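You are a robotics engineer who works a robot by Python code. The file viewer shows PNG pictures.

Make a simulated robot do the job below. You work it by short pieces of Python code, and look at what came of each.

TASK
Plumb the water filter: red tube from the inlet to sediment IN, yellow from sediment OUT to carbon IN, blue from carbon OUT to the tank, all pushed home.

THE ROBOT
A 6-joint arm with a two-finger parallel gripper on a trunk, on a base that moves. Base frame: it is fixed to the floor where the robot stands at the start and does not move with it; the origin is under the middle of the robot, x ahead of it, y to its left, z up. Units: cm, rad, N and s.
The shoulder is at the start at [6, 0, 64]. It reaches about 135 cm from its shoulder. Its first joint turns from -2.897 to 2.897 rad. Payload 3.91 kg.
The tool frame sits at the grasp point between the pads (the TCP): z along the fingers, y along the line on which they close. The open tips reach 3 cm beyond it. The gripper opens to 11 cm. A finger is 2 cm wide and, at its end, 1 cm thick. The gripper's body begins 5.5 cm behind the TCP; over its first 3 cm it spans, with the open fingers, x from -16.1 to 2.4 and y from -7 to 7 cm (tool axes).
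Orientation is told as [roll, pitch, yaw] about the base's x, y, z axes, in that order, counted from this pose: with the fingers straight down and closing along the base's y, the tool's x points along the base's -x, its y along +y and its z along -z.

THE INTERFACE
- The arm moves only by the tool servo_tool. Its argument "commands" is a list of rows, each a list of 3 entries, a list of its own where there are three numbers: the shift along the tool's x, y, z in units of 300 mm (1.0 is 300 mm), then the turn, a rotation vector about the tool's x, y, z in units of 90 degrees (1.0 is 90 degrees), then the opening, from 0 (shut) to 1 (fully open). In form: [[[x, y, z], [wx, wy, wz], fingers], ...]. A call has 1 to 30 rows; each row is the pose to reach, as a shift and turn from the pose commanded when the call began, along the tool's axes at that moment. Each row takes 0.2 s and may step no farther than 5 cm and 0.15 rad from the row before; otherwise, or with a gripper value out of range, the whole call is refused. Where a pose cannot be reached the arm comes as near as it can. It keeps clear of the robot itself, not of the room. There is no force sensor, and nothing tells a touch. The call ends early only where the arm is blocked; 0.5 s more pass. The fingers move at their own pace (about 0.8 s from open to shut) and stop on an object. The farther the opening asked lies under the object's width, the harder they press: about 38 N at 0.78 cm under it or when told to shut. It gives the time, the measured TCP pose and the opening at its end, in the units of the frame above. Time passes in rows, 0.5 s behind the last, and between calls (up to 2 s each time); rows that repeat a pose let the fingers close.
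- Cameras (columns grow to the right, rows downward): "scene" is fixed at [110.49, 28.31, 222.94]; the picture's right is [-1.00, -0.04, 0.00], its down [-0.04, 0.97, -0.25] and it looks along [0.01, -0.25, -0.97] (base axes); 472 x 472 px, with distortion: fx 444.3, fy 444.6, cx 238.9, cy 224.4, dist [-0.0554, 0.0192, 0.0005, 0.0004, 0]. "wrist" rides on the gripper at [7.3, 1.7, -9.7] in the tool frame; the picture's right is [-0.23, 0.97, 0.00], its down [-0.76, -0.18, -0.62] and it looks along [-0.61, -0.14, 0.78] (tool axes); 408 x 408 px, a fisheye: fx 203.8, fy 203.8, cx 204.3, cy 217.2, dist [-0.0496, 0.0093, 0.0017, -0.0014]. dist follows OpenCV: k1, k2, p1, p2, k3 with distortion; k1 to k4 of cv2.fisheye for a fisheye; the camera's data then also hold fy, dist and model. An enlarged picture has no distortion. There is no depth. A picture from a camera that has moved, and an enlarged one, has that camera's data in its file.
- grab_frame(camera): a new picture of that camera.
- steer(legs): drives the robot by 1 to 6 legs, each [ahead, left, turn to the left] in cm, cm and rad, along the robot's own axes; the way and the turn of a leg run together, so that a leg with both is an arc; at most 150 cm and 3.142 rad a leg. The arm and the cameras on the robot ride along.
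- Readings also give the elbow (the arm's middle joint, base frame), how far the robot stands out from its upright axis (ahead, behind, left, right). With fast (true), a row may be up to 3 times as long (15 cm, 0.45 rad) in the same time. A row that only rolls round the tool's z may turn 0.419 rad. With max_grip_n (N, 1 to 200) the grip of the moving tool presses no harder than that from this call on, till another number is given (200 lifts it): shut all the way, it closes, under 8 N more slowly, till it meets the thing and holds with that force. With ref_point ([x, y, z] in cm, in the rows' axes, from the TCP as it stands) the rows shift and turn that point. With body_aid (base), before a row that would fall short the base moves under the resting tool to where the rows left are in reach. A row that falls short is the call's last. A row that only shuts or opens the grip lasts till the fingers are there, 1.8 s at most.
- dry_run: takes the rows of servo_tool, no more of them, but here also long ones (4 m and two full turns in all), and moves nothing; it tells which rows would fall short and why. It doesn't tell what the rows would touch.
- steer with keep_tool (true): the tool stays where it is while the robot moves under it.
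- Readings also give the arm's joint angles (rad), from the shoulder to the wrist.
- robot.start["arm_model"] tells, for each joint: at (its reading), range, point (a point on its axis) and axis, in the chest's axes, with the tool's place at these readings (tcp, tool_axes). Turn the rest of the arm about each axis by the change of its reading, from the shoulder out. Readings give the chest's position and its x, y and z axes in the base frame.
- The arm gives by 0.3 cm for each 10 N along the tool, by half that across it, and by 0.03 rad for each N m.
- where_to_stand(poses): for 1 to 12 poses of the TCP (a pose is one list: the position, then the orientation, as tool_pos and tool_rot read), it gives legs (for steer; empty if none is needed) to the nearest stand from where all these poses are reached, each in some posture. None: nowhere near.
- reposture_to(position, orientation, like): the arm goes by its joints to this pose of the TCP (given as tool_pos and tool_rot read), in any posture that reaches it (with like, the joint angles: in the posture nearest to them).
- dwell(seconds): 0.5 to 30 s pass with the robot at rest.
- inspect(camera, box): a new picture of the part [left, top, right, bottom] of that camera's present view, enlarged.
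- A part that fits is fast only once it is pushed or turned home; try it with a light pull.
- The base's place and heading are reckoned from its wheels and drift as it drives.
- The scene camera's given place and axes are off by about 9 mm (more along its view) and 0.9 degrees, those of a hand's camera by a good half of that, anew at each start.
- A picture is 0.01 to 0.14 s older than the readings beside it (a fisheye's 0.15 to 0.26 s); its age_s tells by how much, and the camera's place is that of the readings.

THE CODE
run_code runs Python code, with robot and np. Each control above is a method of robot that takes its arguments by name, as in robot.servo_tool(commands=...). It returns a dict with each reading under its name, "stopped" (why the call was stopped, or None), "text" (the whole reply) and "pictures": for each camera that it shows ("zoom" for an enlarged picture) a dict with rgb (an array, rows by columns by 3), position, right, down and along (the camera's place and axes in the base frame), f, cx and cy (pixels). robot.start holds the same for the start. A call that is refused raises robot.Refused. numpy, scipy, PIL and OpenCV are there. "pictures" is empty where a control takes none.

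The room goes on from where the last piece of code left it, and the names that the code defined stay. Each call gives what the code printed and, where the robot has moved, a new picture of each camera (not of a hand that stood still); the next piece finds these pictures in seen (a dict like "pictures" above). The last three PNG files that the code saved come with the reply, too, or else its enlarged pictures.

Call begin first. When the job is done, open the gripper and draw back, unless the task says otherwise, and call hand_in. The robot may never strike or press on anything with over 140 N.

Request:
begin()

```text
The code runs in /workdir/runs/start0.
t: 0.0
tool_pos: [42.8, 41.29, 128.55]
tool_rot: [-0.001, 0.0, 0.0]
width: 11.02
joint angles: [-0.845, 0.035, 0.0, 1.124, 0.0, 1.983, 0.845]
elbow: [10.43, 4.94, 123.18]
robot x, y, heading: [0.18, 0.23, 0.002]
stands out: [59.1, 30.5, 48.3, 30.5]
chest position: [6.28, 0.12, 63.96]
chest axes: [[1.0, 0.0, -0.0023], [0.0, 1.0, -0.0015], [0.0023, 0.0015, 1.0]]
at 0 s; pictures: scene, wrist
```

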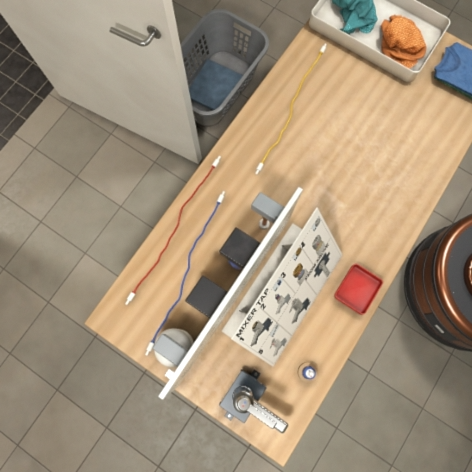

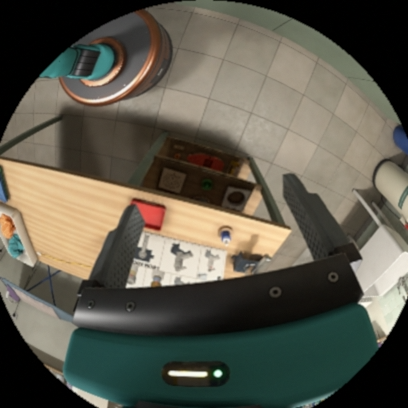

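```python
import pprint
s=robot.start
for k,v in s.items():
    if k=='pictures':
        for c,p in v.items():
            print(c,{kk:(vv if kk!='rgb' else vv.shape) for kk,vv in p.items()})
    else: print(k,v)
r=robot.inspect(camera='scene',box=[110,160,350,420])
print(r['text'])
r=robot.inspect(camera='scene',box=[190,20,380,210])
r=robot.inspect(camera='scene',box=[130,270,270,410])
```

```text
stopped None
text t: 0.0
tool_pos: [42.8, 41.29, 128.55]
tool_rot: [-0.001, 0.0, 0.0]
width: 11.02
joint angles: [-0.845, 0.035, 0.0, 1.124, 0.0, 1.983, 0.845]
elbow: [10.43, 4.94, 123.18]
robot x, y, heading: [0.18, 0.23, 0.002]
stands out: [59.1, 30.5, 48.3, 30.5]
chest position: [6.28, 0.12, 63.96]
chest axes: [[1.0, 0.0, -0.0023], [0.0, 1.0, -0.0015], [0.0023, 0.0015, 1.0]]
t 0.0
tool_pos [42.8, 41.29, 128.55]
tool_rot [-0.001, 0.0, 0.0]
width 11.02
joint angles [-0.845, 0.035, 0.0, 1.124, 0.0, 1.983, 0.845]
elbow [10.43, 4.94, 123.18]
robot x, y, heading [0.18, 0.23, 0.002]
stands out [59.1, 30.5, 48.3, 30.5]
chest position [6.28, 0.12, 63.96]
chest axes [[1.0, 0.0, -0.0023], [0.0, 1.0, -0.0015], [0.0023, 0.0015, 1.0]]
scene {'position': array([110.49,  28.31, 222.94]), 'right': array([-0.9991, -0.0415,  0.    ]), 'down': array([-0.0402,  0.9668, -0.2524]), 'along': array([ 0.0105, -0.2522, -0.9676]), 'f': 444.3, 'cx': 238.9, 'cy': 224.4, 'fy': 444.6, 'dist': array([-0.0554,  0.0192,  0.0005,  0.0004,  0.    ]), 'model': 'radial', 'age_s': 0.091, 'rgb': (472, 472, 3)}
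wrist {'position': array([ 35.5 ,  42.93, 138.29]), 'right': array([ 2.262e-01,  9.741e-01, -9.000e-04]), 'down': array([ 0.7624, -0.1765,  0.6225]), 'along': array([ 0.6062, -0.1415, -0.7826]), 'f': 203.8, 'cx': 204.3, 'cy': 217.2, 'fy': 203.8, 'dist': array([-0.0496,  0.0093,  0.0017, -0.0014]), 'model': 'fisheye', 'age_s': 0.174, 'rgb': (408, 408, 3)}
arm_model {'at': [-0.84544, 0.03421, 0.0, 1.12399, -0.0007, 1.98217, 0.84526], 'range': [[-2.86234, 2.86234], [-1.46608, 2.05949], [0.0, 0.0], [0.03491, 2.56563], [-2.86234, 2.86234], [-2.00713, 2.00713], [-3.00197, 3.00197]], 'point': [[-0.11, -0.07, -14.93], [-0.15, -0.1, 0.07], [0.21, 0.33, 17.84], [4.13, 4.79, 59.17], [13.51, 15.38, 70.47], [36.09, 40.87, 85.48], [36.11, 40.88, 78.48]], 'axis': [[0.0023, 0.0015, -1.0], [-0.7483, 0.6634, -0.0007], [0.0, 0.0, 0.0], [-0.7483, 0.6634, -0.0007], [0.6067, 0.6849, 0.4035], [-0.7481, 0.6636, -0.0014], [0.0036, 0.002, -1.0]], 'slides': [False, False, False, False, False, False, False], 'tcp': [36.16, 40.91, 64.98], 'tool_axes': [[-1.0, 0.0001, -0.0036], [0.0001, 1.0, 0.002], [0.0036, 0.002, -1.0]]}
1.79 times; it has an f, cx and cy of its own
at 0 s; pictures: 002_zoom.png, 003_zoom.png, 004_zoom.png
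```

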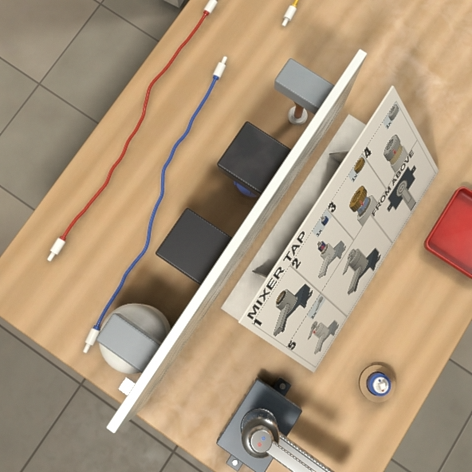

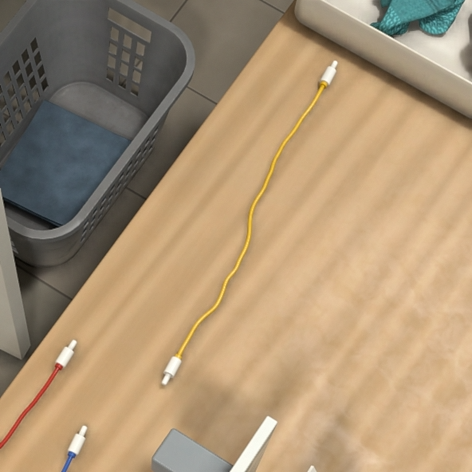

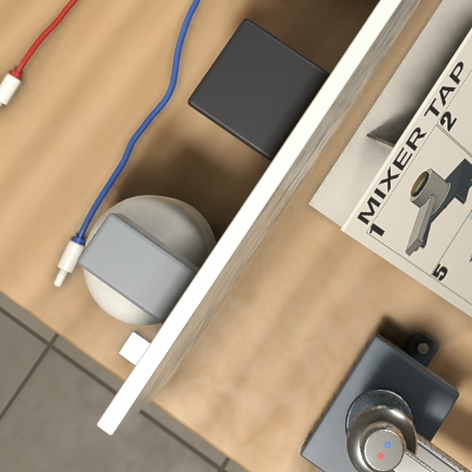

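```python
import cv2, numpy as np
from PIL import Image, ImageDraw
from scipy.spatial.transform import Rotation as Rot
np.set_printoptions(precision=3,suppress=True,linewidth=150)
def Kof(p): return np.array([[p['f'],0,p['cx']],[0,p.get('fy',p['f']),p['cy']],[0,0,1.]])
def Rof(p): return np.array([p['right'],p['down'],p['along']],float).T
def ray(p,uv):
    uv=np.array(uv,float).reshape(-1,1,2)
    m=p.get('model')
    if m=='fisheye': n=cv2.fisheye.undistortPoints(uv,Kof(p),np.array(p['dist'],float))
    elif m=='radial': n=cv2.undistortPoints(uv,Kof(p),np.array(p['dist'],float))
    else: n=cv2.undistortPoints(uv,Kof(p),None)
    n=n.reshape(-1,2); d=np.c_[n,np.ones(len(n))]@Rof(p).T
    d/=np.linalg.norm(d,axis=1)[:,None]
    return d[0] if len(d)==1 else d
def proj(p,X):
    X=np.array(X,float).reshape(-1,3); c=(X-np.array(p['position']))@Rof(p)
    m=p.get('model')
    if m=='fisheye':
        r=np.hypot(c[:,0],c[:,1]); th=np.arctan2(r,c[:,2]); k=p['dist']
        td=th*(1+k[0]*th**2+k[1]*th**4+k[2]*th**6+k[3]*th**8)
        uv=np.c_[p['f']*td*c[:,0]/np.maximum(r,1e-9)+p['cx'],p['fy']*td*c[:,1]/np.maximum(r,1e-9)+p['cy']]
    else:
        uv=cv2.projectPoints(c,np.zeros(3),np.zeros(3),Kof(p),np.array(p['dist'],float) if m=='radial' else None)[0].reshape(-1,2)
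    return uv[0] if len(uv)==1 else uv
def onz(p,uv,z):
    d=np.atleast_2d(ray(p,uv)); o=np.array(p['position'],float)
    X=o+d*((z-o[2])/d[:,2])[:,None]
    return X[0] if len(X)==1 else X
def tri(obs):
    A=np.zeros((3,3));b=np.zeros(3);L=[]
    for p,uv in obs:
        d=ray(p,uv);o=np.array(p['position'],float);M=np.eye(3)-np.outer(d,d);A+=M;b+=M@o;L.append((M,o))
    X=np.linalg.solve(A,b)
    return X,np.array([np.linalg.norm(M@(X-o)) for M,o in L])
S0=robot.start['pictures']['scene'];W0=robot.start['pictures']['wrist']
print(tri([(S0,(279,470)),(W0,(290,230))]))
print(tri([(S0,(308,372)),(W0,(226,237))]))
print(tri([(S0,(358,290)),(W0,(147,215))]))
r=robot.inspect(camera='wrist',box=[100,130,330,300]); print({k:v for k,v in r['pictures']['zoom'].items() if k!='rgb'})
Image.fromarray(S0['rgb']).resize((944,944),Image.LANCZOS).save('s0.png')
Image.fromarray(W0['rgb']).resize((1020,1020),Image.LANCZOS).save('w0.png')
Image.fromarray(r['pictures']['zoom']['rgb']).save('z.png')
```

```text
(array([96.962, 65.892, 78.331]), array([0.263, 0.263]))
(array([89.399, 37.827, 82.965]), array([0.956, 0.956]))
(array([73.568, 11.988, 81.591]), array([0.62, 0.62]))
{'position': array([ 35.5 ,  42.93, 138.29]), 'right': array([ 0.226,  0.974, -0.001]), 'down': array([ 0.762, -0.176,  0.623]), 'along': array([ 0.606, -0.141, -0.783]), 'f': 287.4, 'cx': 178.6, 'cy': 208.7, 'age_s': 0.174}
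at 0 s; pictures: s0.png, w0.png, z.png
```

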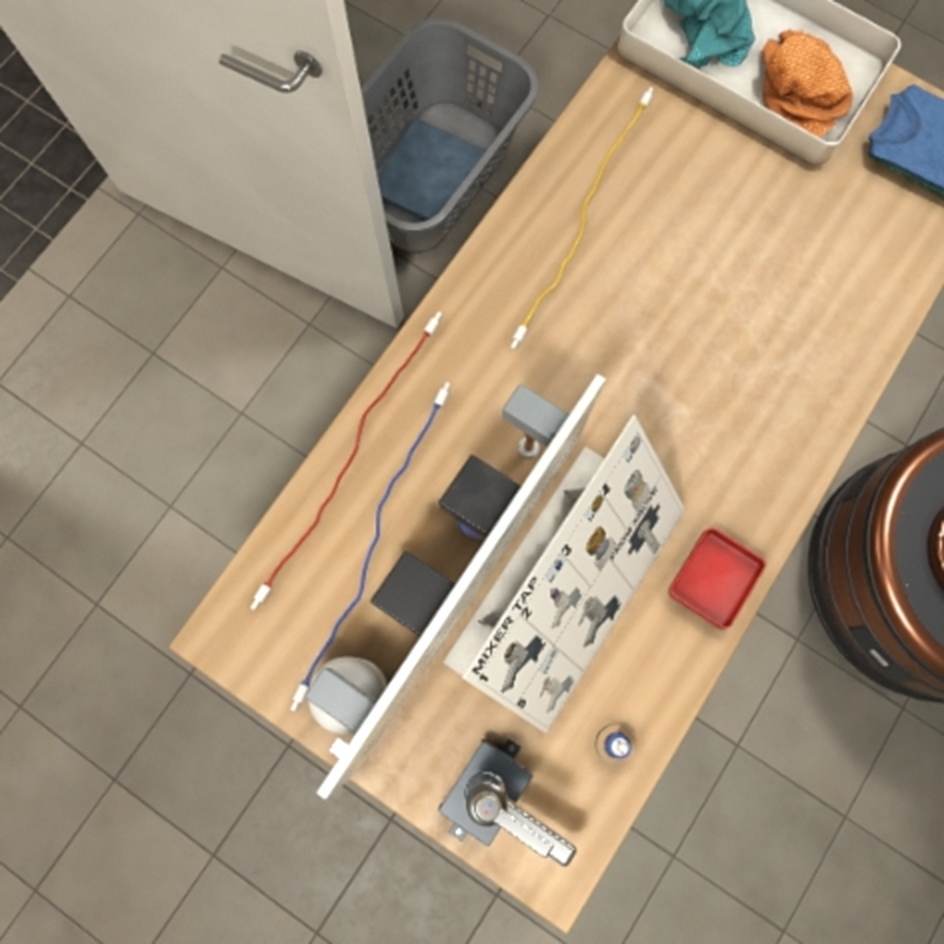

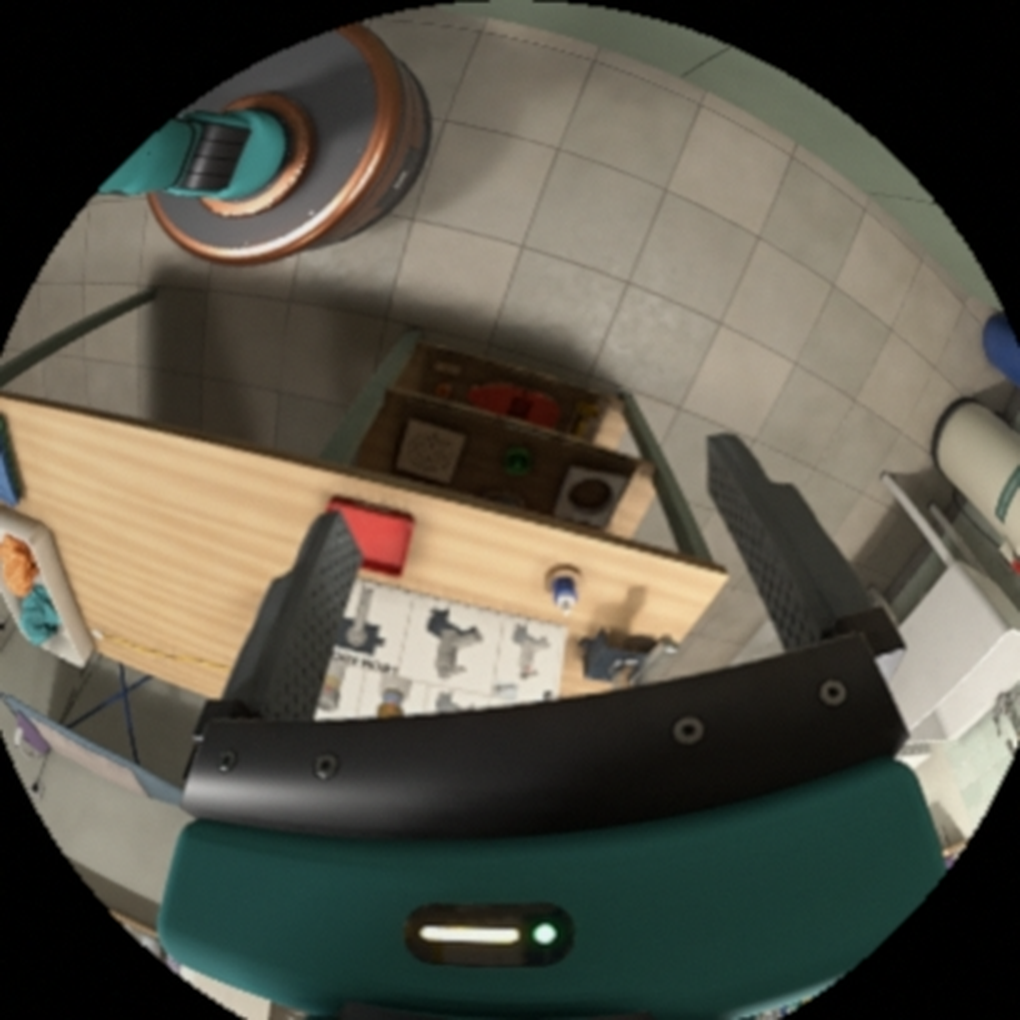

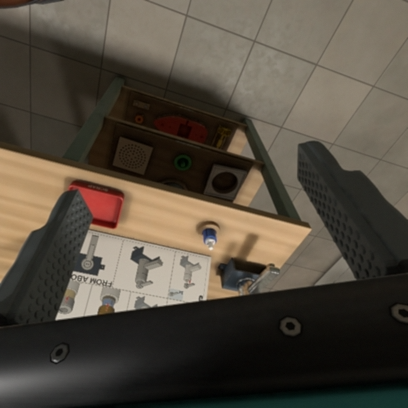

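```python
print(tri([(S0,(567/2,932/2)),(W0,(727/2.5,572/2.5))]))
for n,uv in dict(c1=(85,324),c2=(283.5,466),c3=(307,25),e=(472,130),red1=(129,299),red2=(217,161),blue1=(149,348),blue2=(221,197),y1=(259,169),y2=(323,48)).items():
    print(n,onz(S0,uv,77))
for z in (100,105,110,115):
    print(z,onz(S0,(162,397),z),onz(S0,(300,189),z))
for n,uv in dict(door1=(199,163),door2=(60,95),basket=(205,125),l=(0,200),l2=(0,472),b=(236,472),base=(406,280)).items():
    print(n,onz(S0,uv,0))
```

```text
(array([95.606, 65.265, 78.971]), array([0.937, 0.937]))
c1 [160.445  25.574  77.   ]
c2 [95.544 64.8   77.   ]
c3 [ 88.905 -91.052  77.   ]
e [ 28.435 -48.904  77.   ]
red1 [146.912  16.909  77.   ]
red2 [120.762 -32.511  77.   ]
blue1 [138.988  32.057  77.   ]
blue2 [118.653 -19.231  77.   ]
y1 [105.856 -30.103  77.   ]
y2 [ 82.796 -80.822  77.   ]
100 [130.015  43.735 100.   ] [ 94.418 -15.159 100.   ]
105 [129.221  43.108 105.   ] [ 95.071 -13.392 105.   ]
110 [128.427  42.48  110.   ] [ 95.725 -11.624 110.   ]
115 [127.632  41.853 115.   ] [ 96.379  -9.856 115.   ]
door1 [135.815 -63.054   0.   ]
door2 [ 217.889 -101.644    0.   ]
basket [133.991 -85.714   0.   ]
l [241.079 -37.993   0.   ]
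l2 [218.755  93.253   0.   ]
b [109.391  87.473   0.   ]
base [27.225 -4.29   0.   ]
at 0 s; pictures: none, as the robot has not moved
```

```python
R0=np.diag([-1.,1,-1])
def rpy2R(r): return Rot.from_euler('xyz',r).as_matrix()@R0
def R2rpy(R): return Rot.from_matrix(R@R0).as_euler('xyz')
ST={'last':robot.start,'g':1.0}
def upd(r):
    if 'tool_pos' in r: ST['last']=r
    return r
def cur(): 
    r=ST['last']; return np.array(r['tool_pos'],float),rpy2R(r['tool_rot'])
def show(r=None):
    r=r or ST['last']
    print('t',r['t'],'pos',r['tool_pos'],'rot',r['tool_rot'],'w',r['width'],'q',r['joint angles'],'base',r['robot x, y, heading'],'elbow',r['elbow'],'stopped',r['stopped'])
def mkrows(P0,Ra,way,step=4.0,astep=0.13):
    rows=[];Pp,Rp=P0,Ra
    for P,R,g in way:
        P=np.array(P,float);rv=Rot.from_matrix(Rp.T@R).as_rotvec()
        n=int(max(1,np.ceil(np.linalg.norm(P-Pp)/step-1e-6),np.ceil(np.linalg.norm(rv)/astep-1e-6)))
        for i in range(1,n+1):
            Pi=Pp+(P-Pp)*i/n;Ri=Rp@Rot.from_rotvec(rv*i/n).as_matrix()
            rows.append((Pi,Ri,g))
        Pp,Rp=P,R
    return rows
def enc(P0,Ra,rows):
    return [[(Ra.T@(P-P0)/30).tolist(),(Rot.from_matrix(Ra.T@R).as_rotvec()/(np.pi/2)).tolist(),float(g)] for P,R,g in rows]
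def path(way,step=4.0,astep=0.13,verbose=True,**kw):
    P0,Ra=cur()
    way=[(P0 if w[0] is None else w[0],Ra if w[1] is None else w[1],ST['g'] if len(w)<3 or w[2] is None else w[2]) for w in way]
    rows=mkrows(P0,Ra,way,step,astep)
    while rows:
        ch,rows=rows[:30],rows[30:]
        r=upd(robot.servo_tool(commands=enc(P0,Ra,ch),**kw));ST['g']=ch[-1][2]
        if r['stopped']: print('STOP',r['text']);break
        P0,Ra=ch[-1][0],ch[-1][1]
    if verbose: show(r)
    return r
def go(P=None,R=None,g=None,**kw): return path([(P,R,g)],**kw)
def dry(way):
    P0,Ra=cur();rows=[(np.array(w[0],float),w[1],1) for w in way]
    r=robot.dry_run(commands=enc(P0,Ra,rows));print(r['text']);return r
def grab(c='wrist'): return robot.grab_frame(camera=c)['pictures'][c]
def zoom(box,c='wrist'): return robot.inspect(camera=c,box=[int(b) for b in box])['pictures']['zoom']
def save(p,name,s=2.5):
    im=Image.fromarray(p['rgb'] if isinstance(p,dict) else p); im.resize((int(im.width*s),int(im.height*s)),Image.LANCZOS).save(name)
r=go([45,50,135],rpy2R([0,-0.8,0.9]))
print(r.keys())
W1=grab();save(W1['rgb'][::-1,::-1].copy(),'w1.png')
```

```text
t 3.3 pos [44.72, 49.93, 135.12] rot [-0.001, -0.799, 0.9] w 11.02 q [-0.916, -0.08, 0.0, 1.239, -0.014, 1.18, 0.016] base [0.18, 0.23, 0.002] elbow [5.6, -0.03, 123.22] stopped None
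dict_keys(['stopped', 'text', 't', 'tool_pos', 'tool_rot', 'width', 'joint angles', 'elbow', "joints allow a turn about the tool's z of", 'robot x, y, heading', 'stands out', 'chest position', 'chest axes', 'pictures'])
at 3 s; pictures: scene, wrist, w1.png
```

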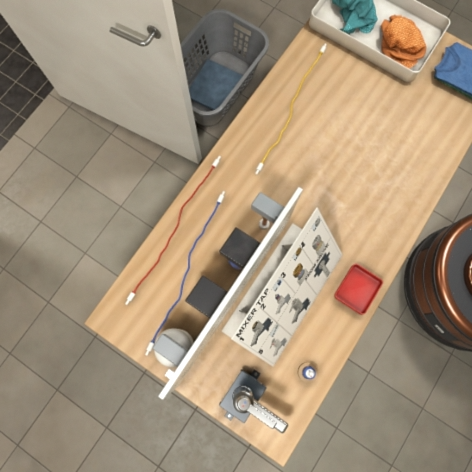

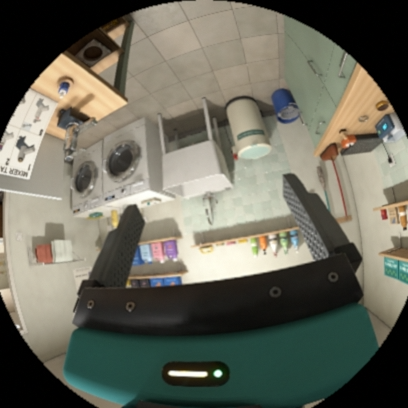

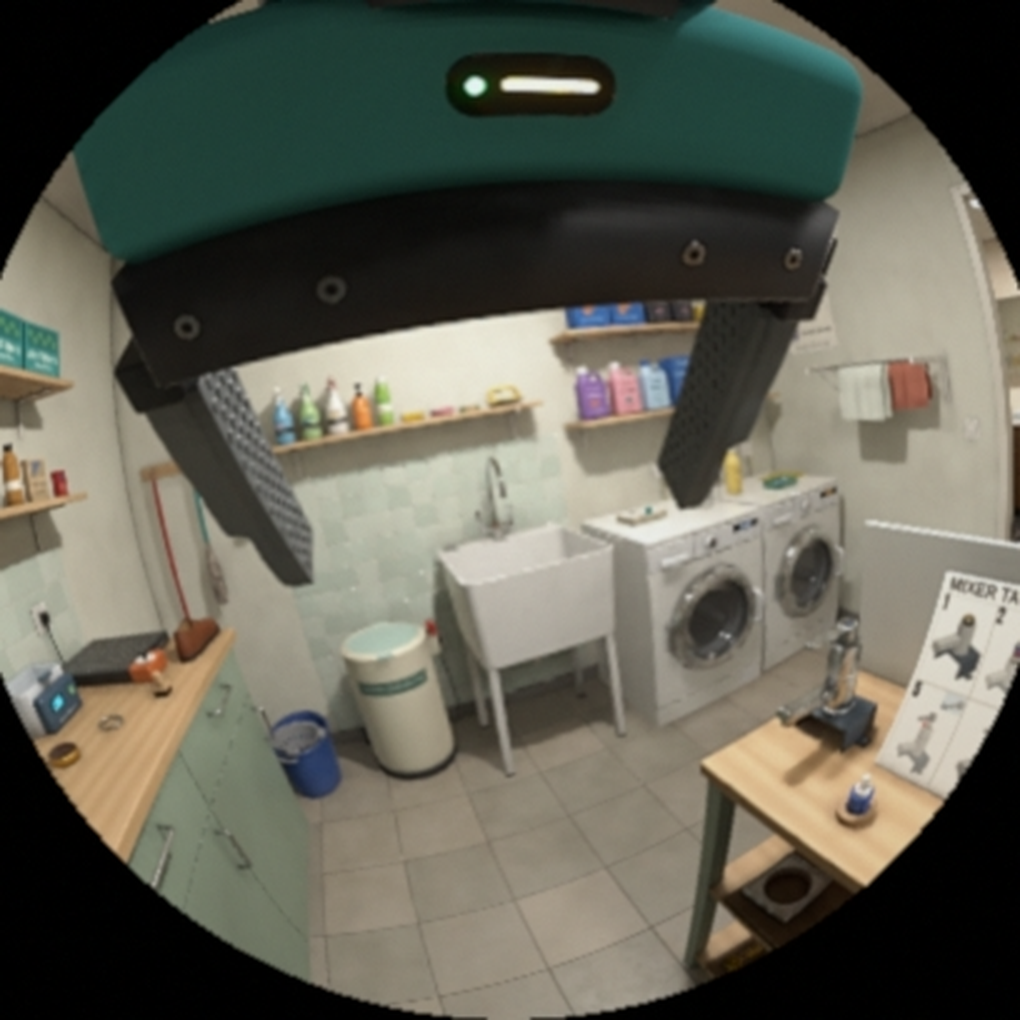

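```python
TH=np.radians(58.7)
U=np.array([np.cos(TH),np.sin(TH),0]);N=np.array([np.sin(TH),-np.cos(TH),0]);C1=np.array([160.,25.6,0])
def tf(X): X=np.array(X)-C1; return np.array([X@U,X@N,X[2]])
def flip(uv): return (407.5-uv[0]/2.5,407.5-uv[1]/2.5)
for n,uv in dict(sinkleg1=(511,774),sinkleg2=(622,735),wash1=(660,725),wash2=(765,678),wash3=(835,638),spin=(420,778),bucket=(320,796),cab=(310,835),cab2=(308,960),tleg=(690,968)).items():
    X=onz(W1,flip(uv),0);print(n,X,tf(X))
print('robot',tf([0,0,0]),'c2',tf([95.6,65,0]))
```

```text
sinkleg1 [141.776 166.806   0.   ] [111.187 -88.931   0.   ]
sinkleg2 [184.828 141.167   0.   ] [111.646 -38.824   0.   ]
wash1 [197.171 129.115   0.   ] [107.761 -22.017   0.   ]
wash2 [246.061  95.278   0.   ] [104.248  37.336   0.   ]
wash3 [291.33   65.574   0.   ] [102.384  91.449   0.   ]
spin [117.694 196.685   0.   ] [ 124.206 -125.03     0.   ]
bucket [ 79.426 219.522   0.   ] [ 123.839 -169.594    0.   ]
cab [ 63.063 199.678   0.   ] [  98.382 -173.265    0.   ]
cab2 [ 29.884 145.816   0.   ] [  35.122 -173.633    0.   ]
tleg [94.002 62.135  0.   ] [ -3.07  -75.373   0.   ]
robot [-104.997 -123.414    0.   ] c2 [  0.209 -75.496   0.   ]
at 3 s; pictures: none, as the robot has not moved
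```

```python
r=go([45,0,138],rpy2R([0,-0.5,0]))
print(r['text'])
r=upd(robot.steer(legs=[[0,0,TH-np.pi/2-0.002],[0,80,0],[0,75,0]]));print(r['text'])
```

```text
t 6.5 pos [45.06, -0.08, 138.01] rot [0.005, -0.501, -0.003] w 11.02 q [0.007, -0.314, 0.0, 1.297, 0.009, 1.658, -0.003] base [0.18, 0.23, 0.002] elbow [-8.06, 0.04, 121.76] stopped None
t: 6.5
tool_pos: [45.06, -0.08, 138.01]
tool_rot: [0.005, -0.501, -0.003]
width: 11.02
joint angles: [0.007, -0.314, 0.0, 1.297, 0.009, 1.658, -0.003]
elbow: [-8.06, 0.04, 121.76]
joints allow a turn about the tool's z of: [2.967, -2.967]
robot x, y, heading: [0.18, 0.23, 0.002]
stands out: [56.1, 30.5, 30.5, 30.5]
chest position: [6.03, 0.05, 63.85]
chest axes: [[1.0, 0.0, -0.0012], [0.0, 1.0, 0.0], [0.0012, 0.0, 1.0]]
t: 15.9
tool_pos: [119.4, 109.32, 137.96]
tool_rot: [0.006, -0.501, -0.541]
width: 11.02
joint angles: [0.007, -0.314, 0.0, 1.297, 0.005, 1.658, -0.002]
elbow: [74.18, 136.62, 121.72]
robot x, y, heading: [80.86, 132.3, -0.538]
stands out: [56.1, 30.5, 30.5, 30.5]
chest position: [85.95, 129.28, 63.95]
chest axes: [[0.8597, -0.5107, -0.0011], [0.5107, 0.8597, 0.0002], [0.0009, -0.0008, 1.0]]
at 16 s; pictures: scene, wrist
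```

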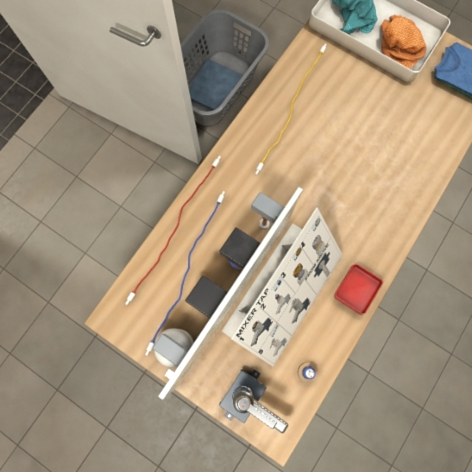

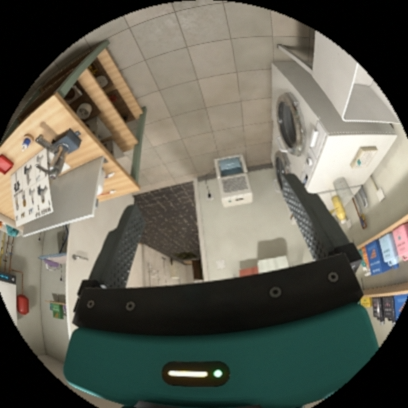

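```python
W2=seen['wrist']
for n,uv in dict(wash1=(272,62),wash2=(273,165),dehum1=(215,158),dehum2=(245,154),wall=(195,180),tleg=(146,107),tleg0=(108,41)).items():
    X=onz(W2,uv,0);print(n,X,tf(X))
print(tf([80.86,132.3,0]))
r=upd(robot.steer(legs=[[110,0,0]]));show()
save(grab()['rgb'][::-1,::-1].copy(),'w1.png')
```

```text
wash1 [196.065 129.771   0.   ] [107.746 -23.303   0.   ]
wash2 [320.637  63.801   0.   ] [116.095 117.411   0.   ]
dehum1 [256.639  21.63    0.   ] [46.814 84.636  0.   ]
dehum2 [276.276  49.021   0.   ] [80.42  87.186  0.   ]
wall [270.226 -22.525   0.   ] [ 16.144 119.186   0.   ]
tleg [158.966  30.251   0.   ] [ 3.437 -3.3    0.   ]
tleg0 [98.964 64.139  0.   ] [  1.221 -72.174   0.   ]
[  50.056 -123.055    0.   ]
t 21.4 pos [214.96, 52.23, 137.85] rot [0.006, -0.5, -0.539] w 11.02 q [0.007, -0.316, 0.0, 1.297, 0.007, 1.658, -0.002] base [176.36, 75.26, -0.535] elbow [169.55, 79.64, 121.98] stopped None
at 21 s; pictures: scene, wrist, w1.png
```

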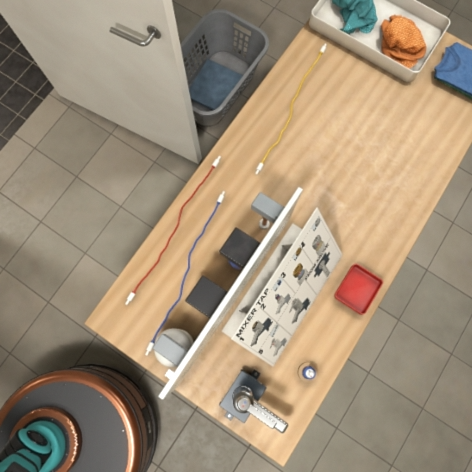

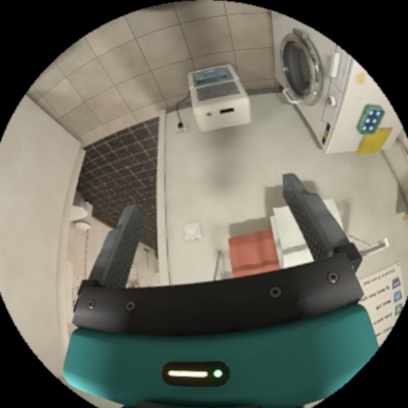

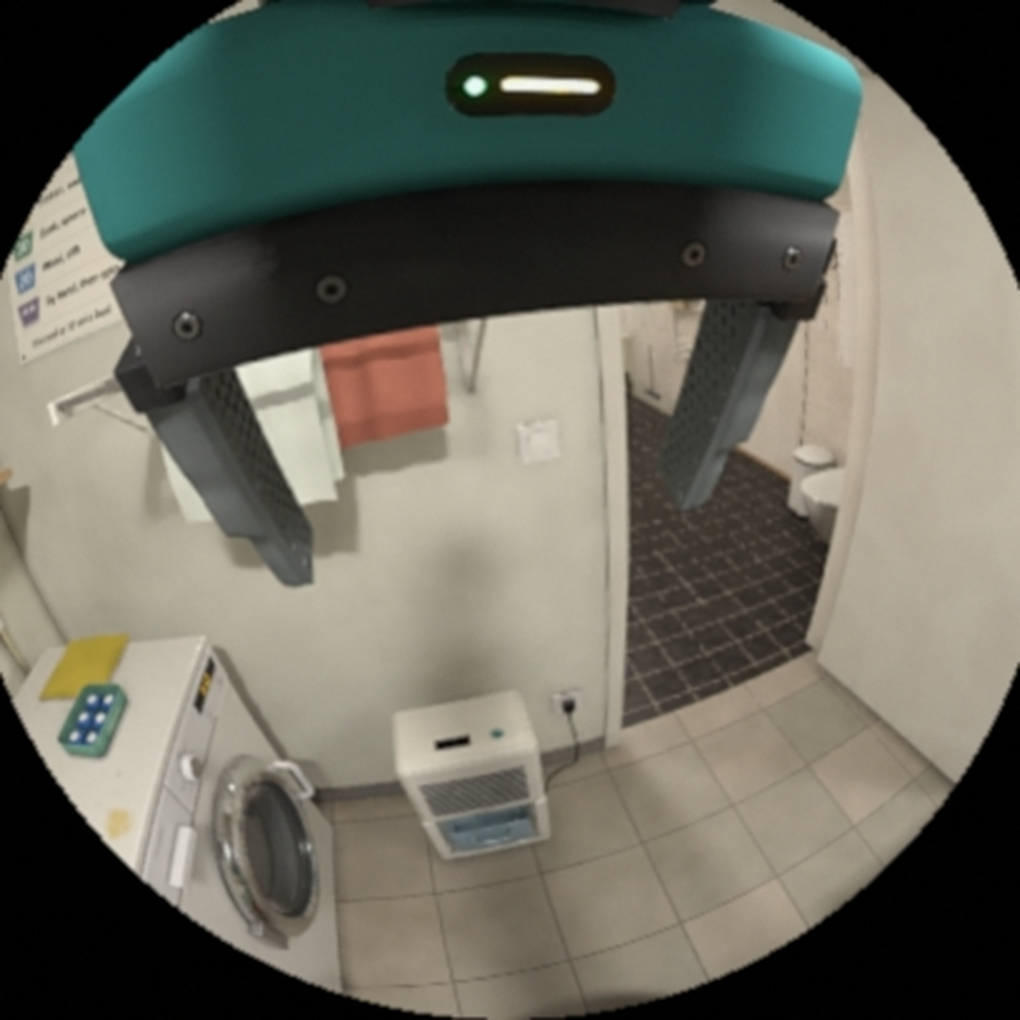

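```python
def base(): return np.array(ST['last']['robot x, y, heading'],float)
def fromtf(u,n,z=0): return C1+u*U+n*N+np.array([0,0,z])
print(tf([*base()[:2],0]))
r=upd(robot.steer(legs=[[0,0,-np.pi/2],[0,31,0],[41,32,0],[0,0,-np.pi/2],[0,35,0]]));show();print(tf([*base()[:2],0]))
save(grab()['rgb'][::-1,::-1].copy(),'w1.png')
```

```text
[ 50.932 -11.82    0.   ]
t 35.8 pos [152.97, 0.09, 137.93] rot [0.006, -0.5, 2.595] w 11.02 q [0.007, -0.314, 0.0, 1.297, 0.005, 1.658, -0.002] base [191.35, -23.24, 2.599] elbow [198.17, -27.4, 121.68] stopped None
[-25.445  52.161   0.   ]
at 36 s; pictures: scene, wrist, w1.png
```

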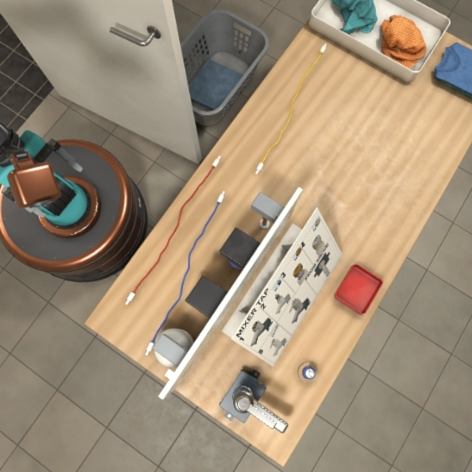

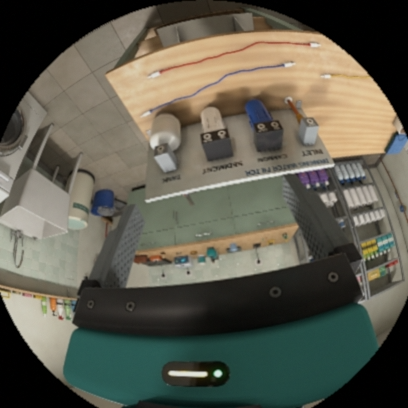

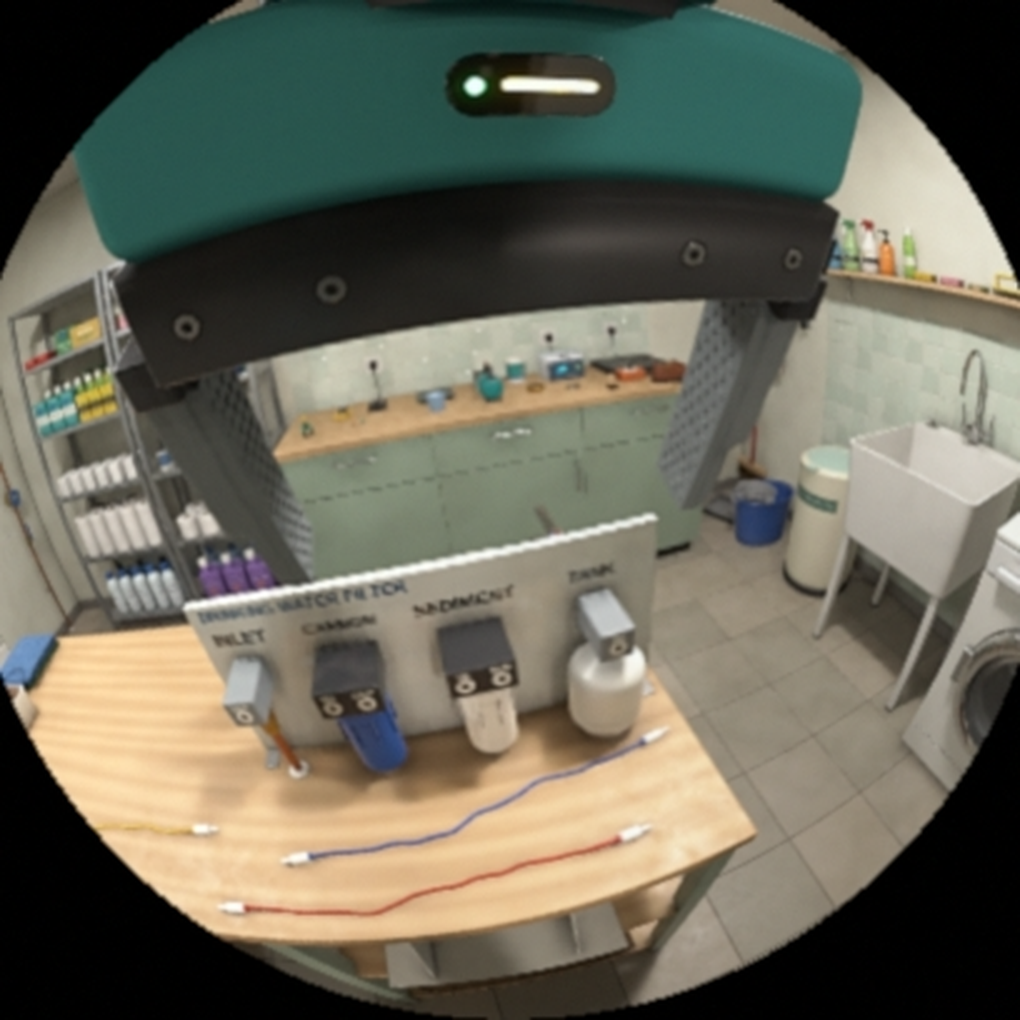

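```python
W3=grab()
Z=[zoom(b) for b in ([185,105,255,175],[240,100,320,170],[135,110,205,190])]
for i,z in enumerate(Z): save(z['rgb'][::-1,::-1].copy(),f'z{i}.png',2)
```

```text
at 36 s; pictures: z0.png, z1.png, z2.png
```

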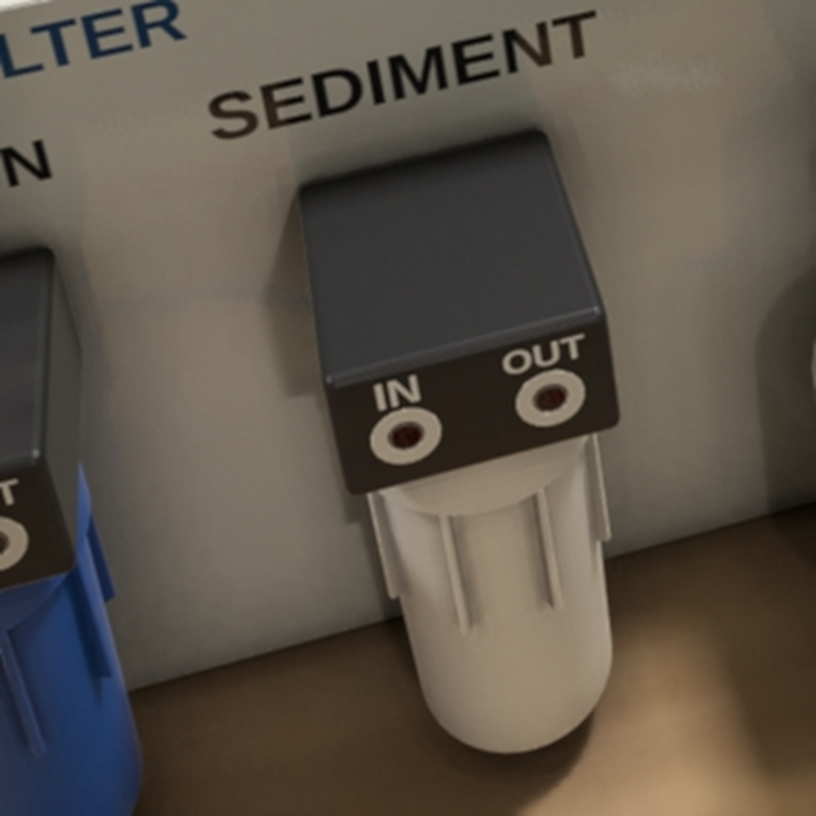

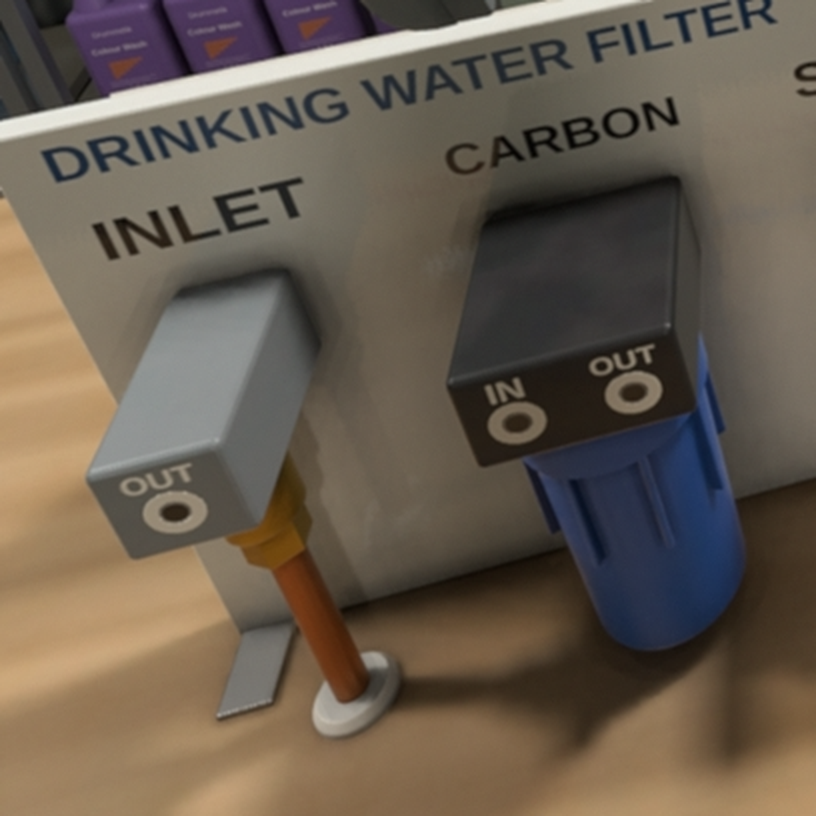

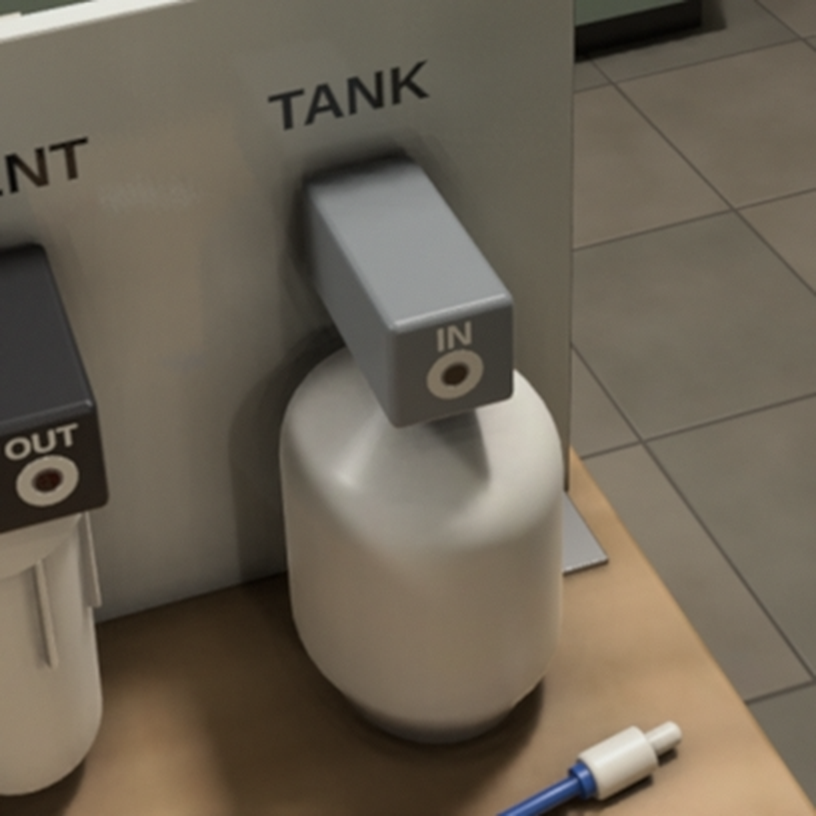

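```python
YAW0=TH+np.pi/2
def RT(tilt,dyaw=0,roll=0):
    # tool tilted forward by tilt, heading YAW0+dyaw
    return Rot.from_euler('z',YAW0+dyaw).as_matrix()@Rot.from_euler('x',roll).as_matrix()@Rot.from_euler('y',-tilt).as_matrix()@R0
def unfl(uv,s=2,n=408): return (n-0.5-uv[0]/s,n-0.5-uv[1]/s)
obs0={'sin':(Z[0],unfl((405,436))),'sout':(Z[0],unfl((551,398))),'inlet':(Z[1],unfl((175,513))),'cin':(Z[1],unfl((517,423))),'cout':(Z[1],unfl((633,392))),'tank':(Z[2],unfl((454,374)))}
for k,(p,uv) in obs0.items(): print(k,tf(onz(p,uv,100)))
print(tf(cur()[0]))
r=go(fromtf(-35,2,112),RT(0.5))
W4=grab();save(W4['rgb'][::-1,::-1].copy(),'w1.png')
```

```text
sin [-28.911 -23.443 100.   ]
sout [-24.574 -23.531 100.   ]
inlet [-57.012 -22.782 100.   ]
cin [-44.992 -23.069 100.   ]
cout [-40.705 -23.194 100.   ]
tank [-10.218 -23.876 100.   ]
[-25.449   7.246 137.93 ]
t 38.5 pos [143.32, -5.42, 111.94] rot [0.003, -0.5, 2.595] w 11.02 q [-0.271, -0.394, 0.0, 1.873, -0.14, 1.18, 0.295] base [191.36, -23.23, 2.599] elbow [204.09, -25.0, 120.39] stopped None
at 38 s; pictures: scene, wrist, w1.png
```

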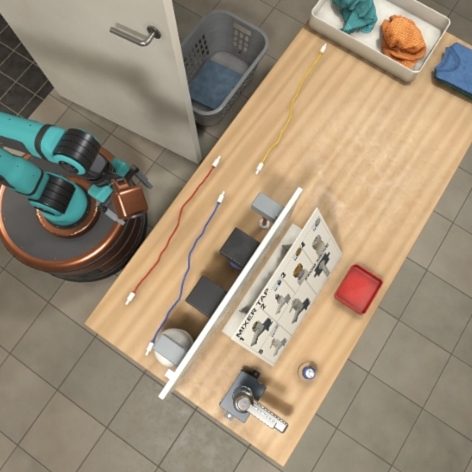

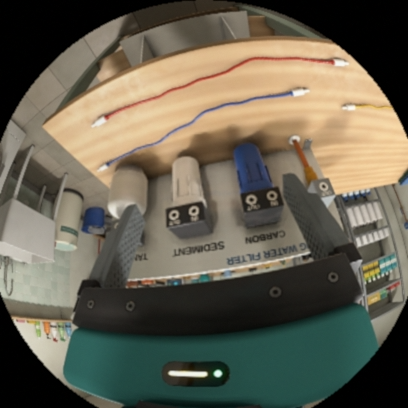

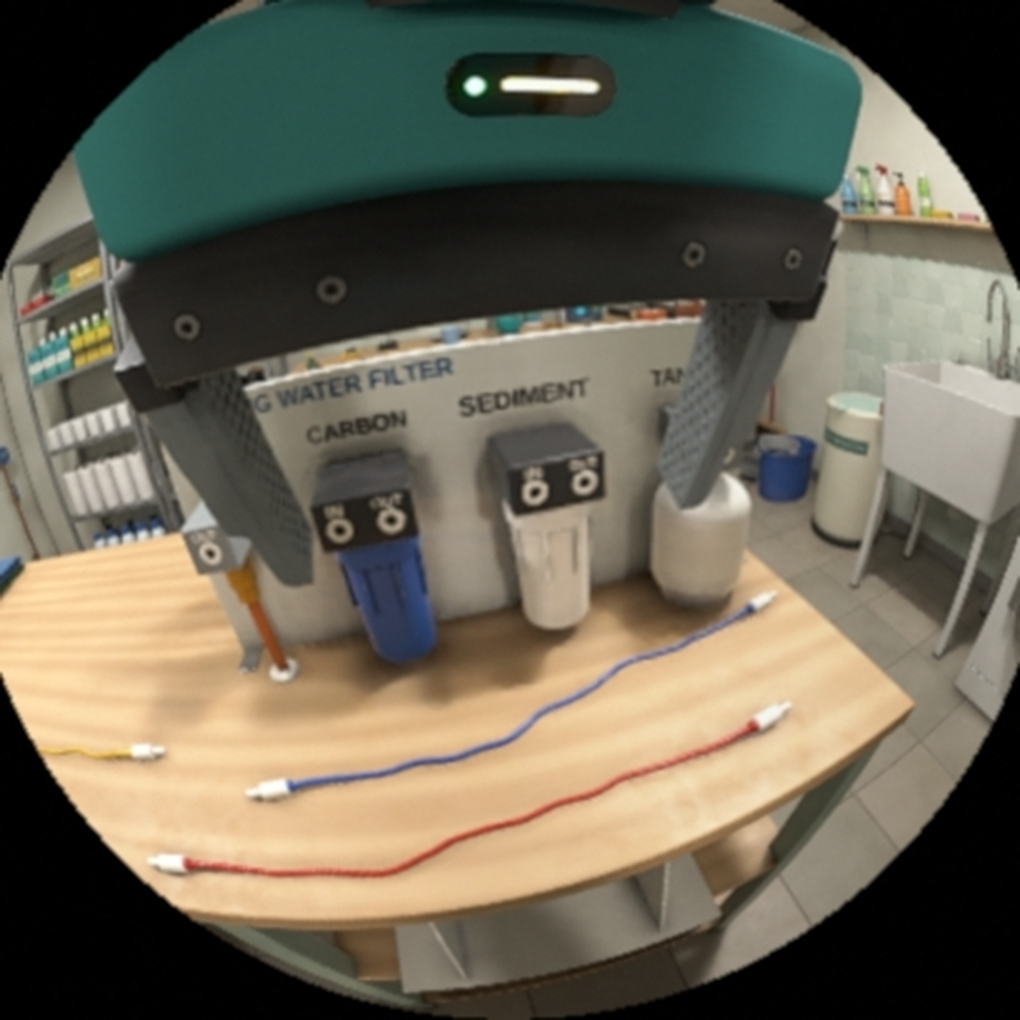

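```python
o4={'inlet':(210,552),'cin':(340,530),'cout':(391,520),'sin':(535,491),'sout':(585,483)}
PORT={}
for k,uv in o4.items():
    X,e=tri([obs0[k],(W4,flip(uv))]);PORT[k]=X;print(k,tf(X),e)
PORT['tank']=onz(*obs0['tank'],PORT['sout'][2]);print(tf(PORT['tank']))
def zoomat(X,half=34,W=None):
    W=W or grab();u,v=proj(W,X)
    u=np.clip(u,half,407-half);v=np.clip(v,half,407-half)
    return zoom([u-half,v-half,u+half,v+half])
Z4={k:zoomat(PORT[k],W=W4) for k in ('inlet','cin','sin')}
for k,z in Z4.items(): save(z['rgb'][::-1,::-1].copy(),f'z_{k}.png',2);print({kk:v for kk,v in z.items() if kk!='rgb'})
```

```text
inlet [-57.757 -23.745  98.986] [0.038 0.038]
cin [-45.553 -24.399  98.614] [0.013 0.013]
cout [-41.135 -24.524  98.62 ] [0.005 0.005]
sin [-28.936 -24.618  98.767] [0.029 0.029]
sout [-24.426 -24.954  98.474] [0.073 0.073]
[ -9.616 -25.372  98.474]
{'position': array([152.01, -12.76, 117.05]), 'right': array([-0.677, -0.728,  0.111]), 'down': array([-0.223,  0.346,  0.911]), 'along': array([-0.701,  0.593, -0.396]), 'f': 703.0, 'cx': -313.5, 'cy': 351.8, 'age_s': 0.187}
{'position': array([152.01, -12.76, 117.05]), 'right': array([-0.677, -0.728,  0.111]), 'down': array([-0.223,  0.346,  0.911]), 'along': array([-0.701,  0.593, -0.396]), 'f': 1011.3, 'cx': -164.2, 'cy': 330.9, 'age_s': 0.187}
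{'position': array([152.01, -12.76, 117.05]), 'right': array([-0.677, -0.728,  0.111]), 'down': array([-0.223,  0.346,  0.911]), 'along': array([-0.701,  0.593, -0.396]), 'f': 1184.5, 'cx': 272.5, 'cy': 241.9, 'age_s': 0.187}
at 38 s; pictures: z_inlet.png, z_cin.png, z_sin.png
```

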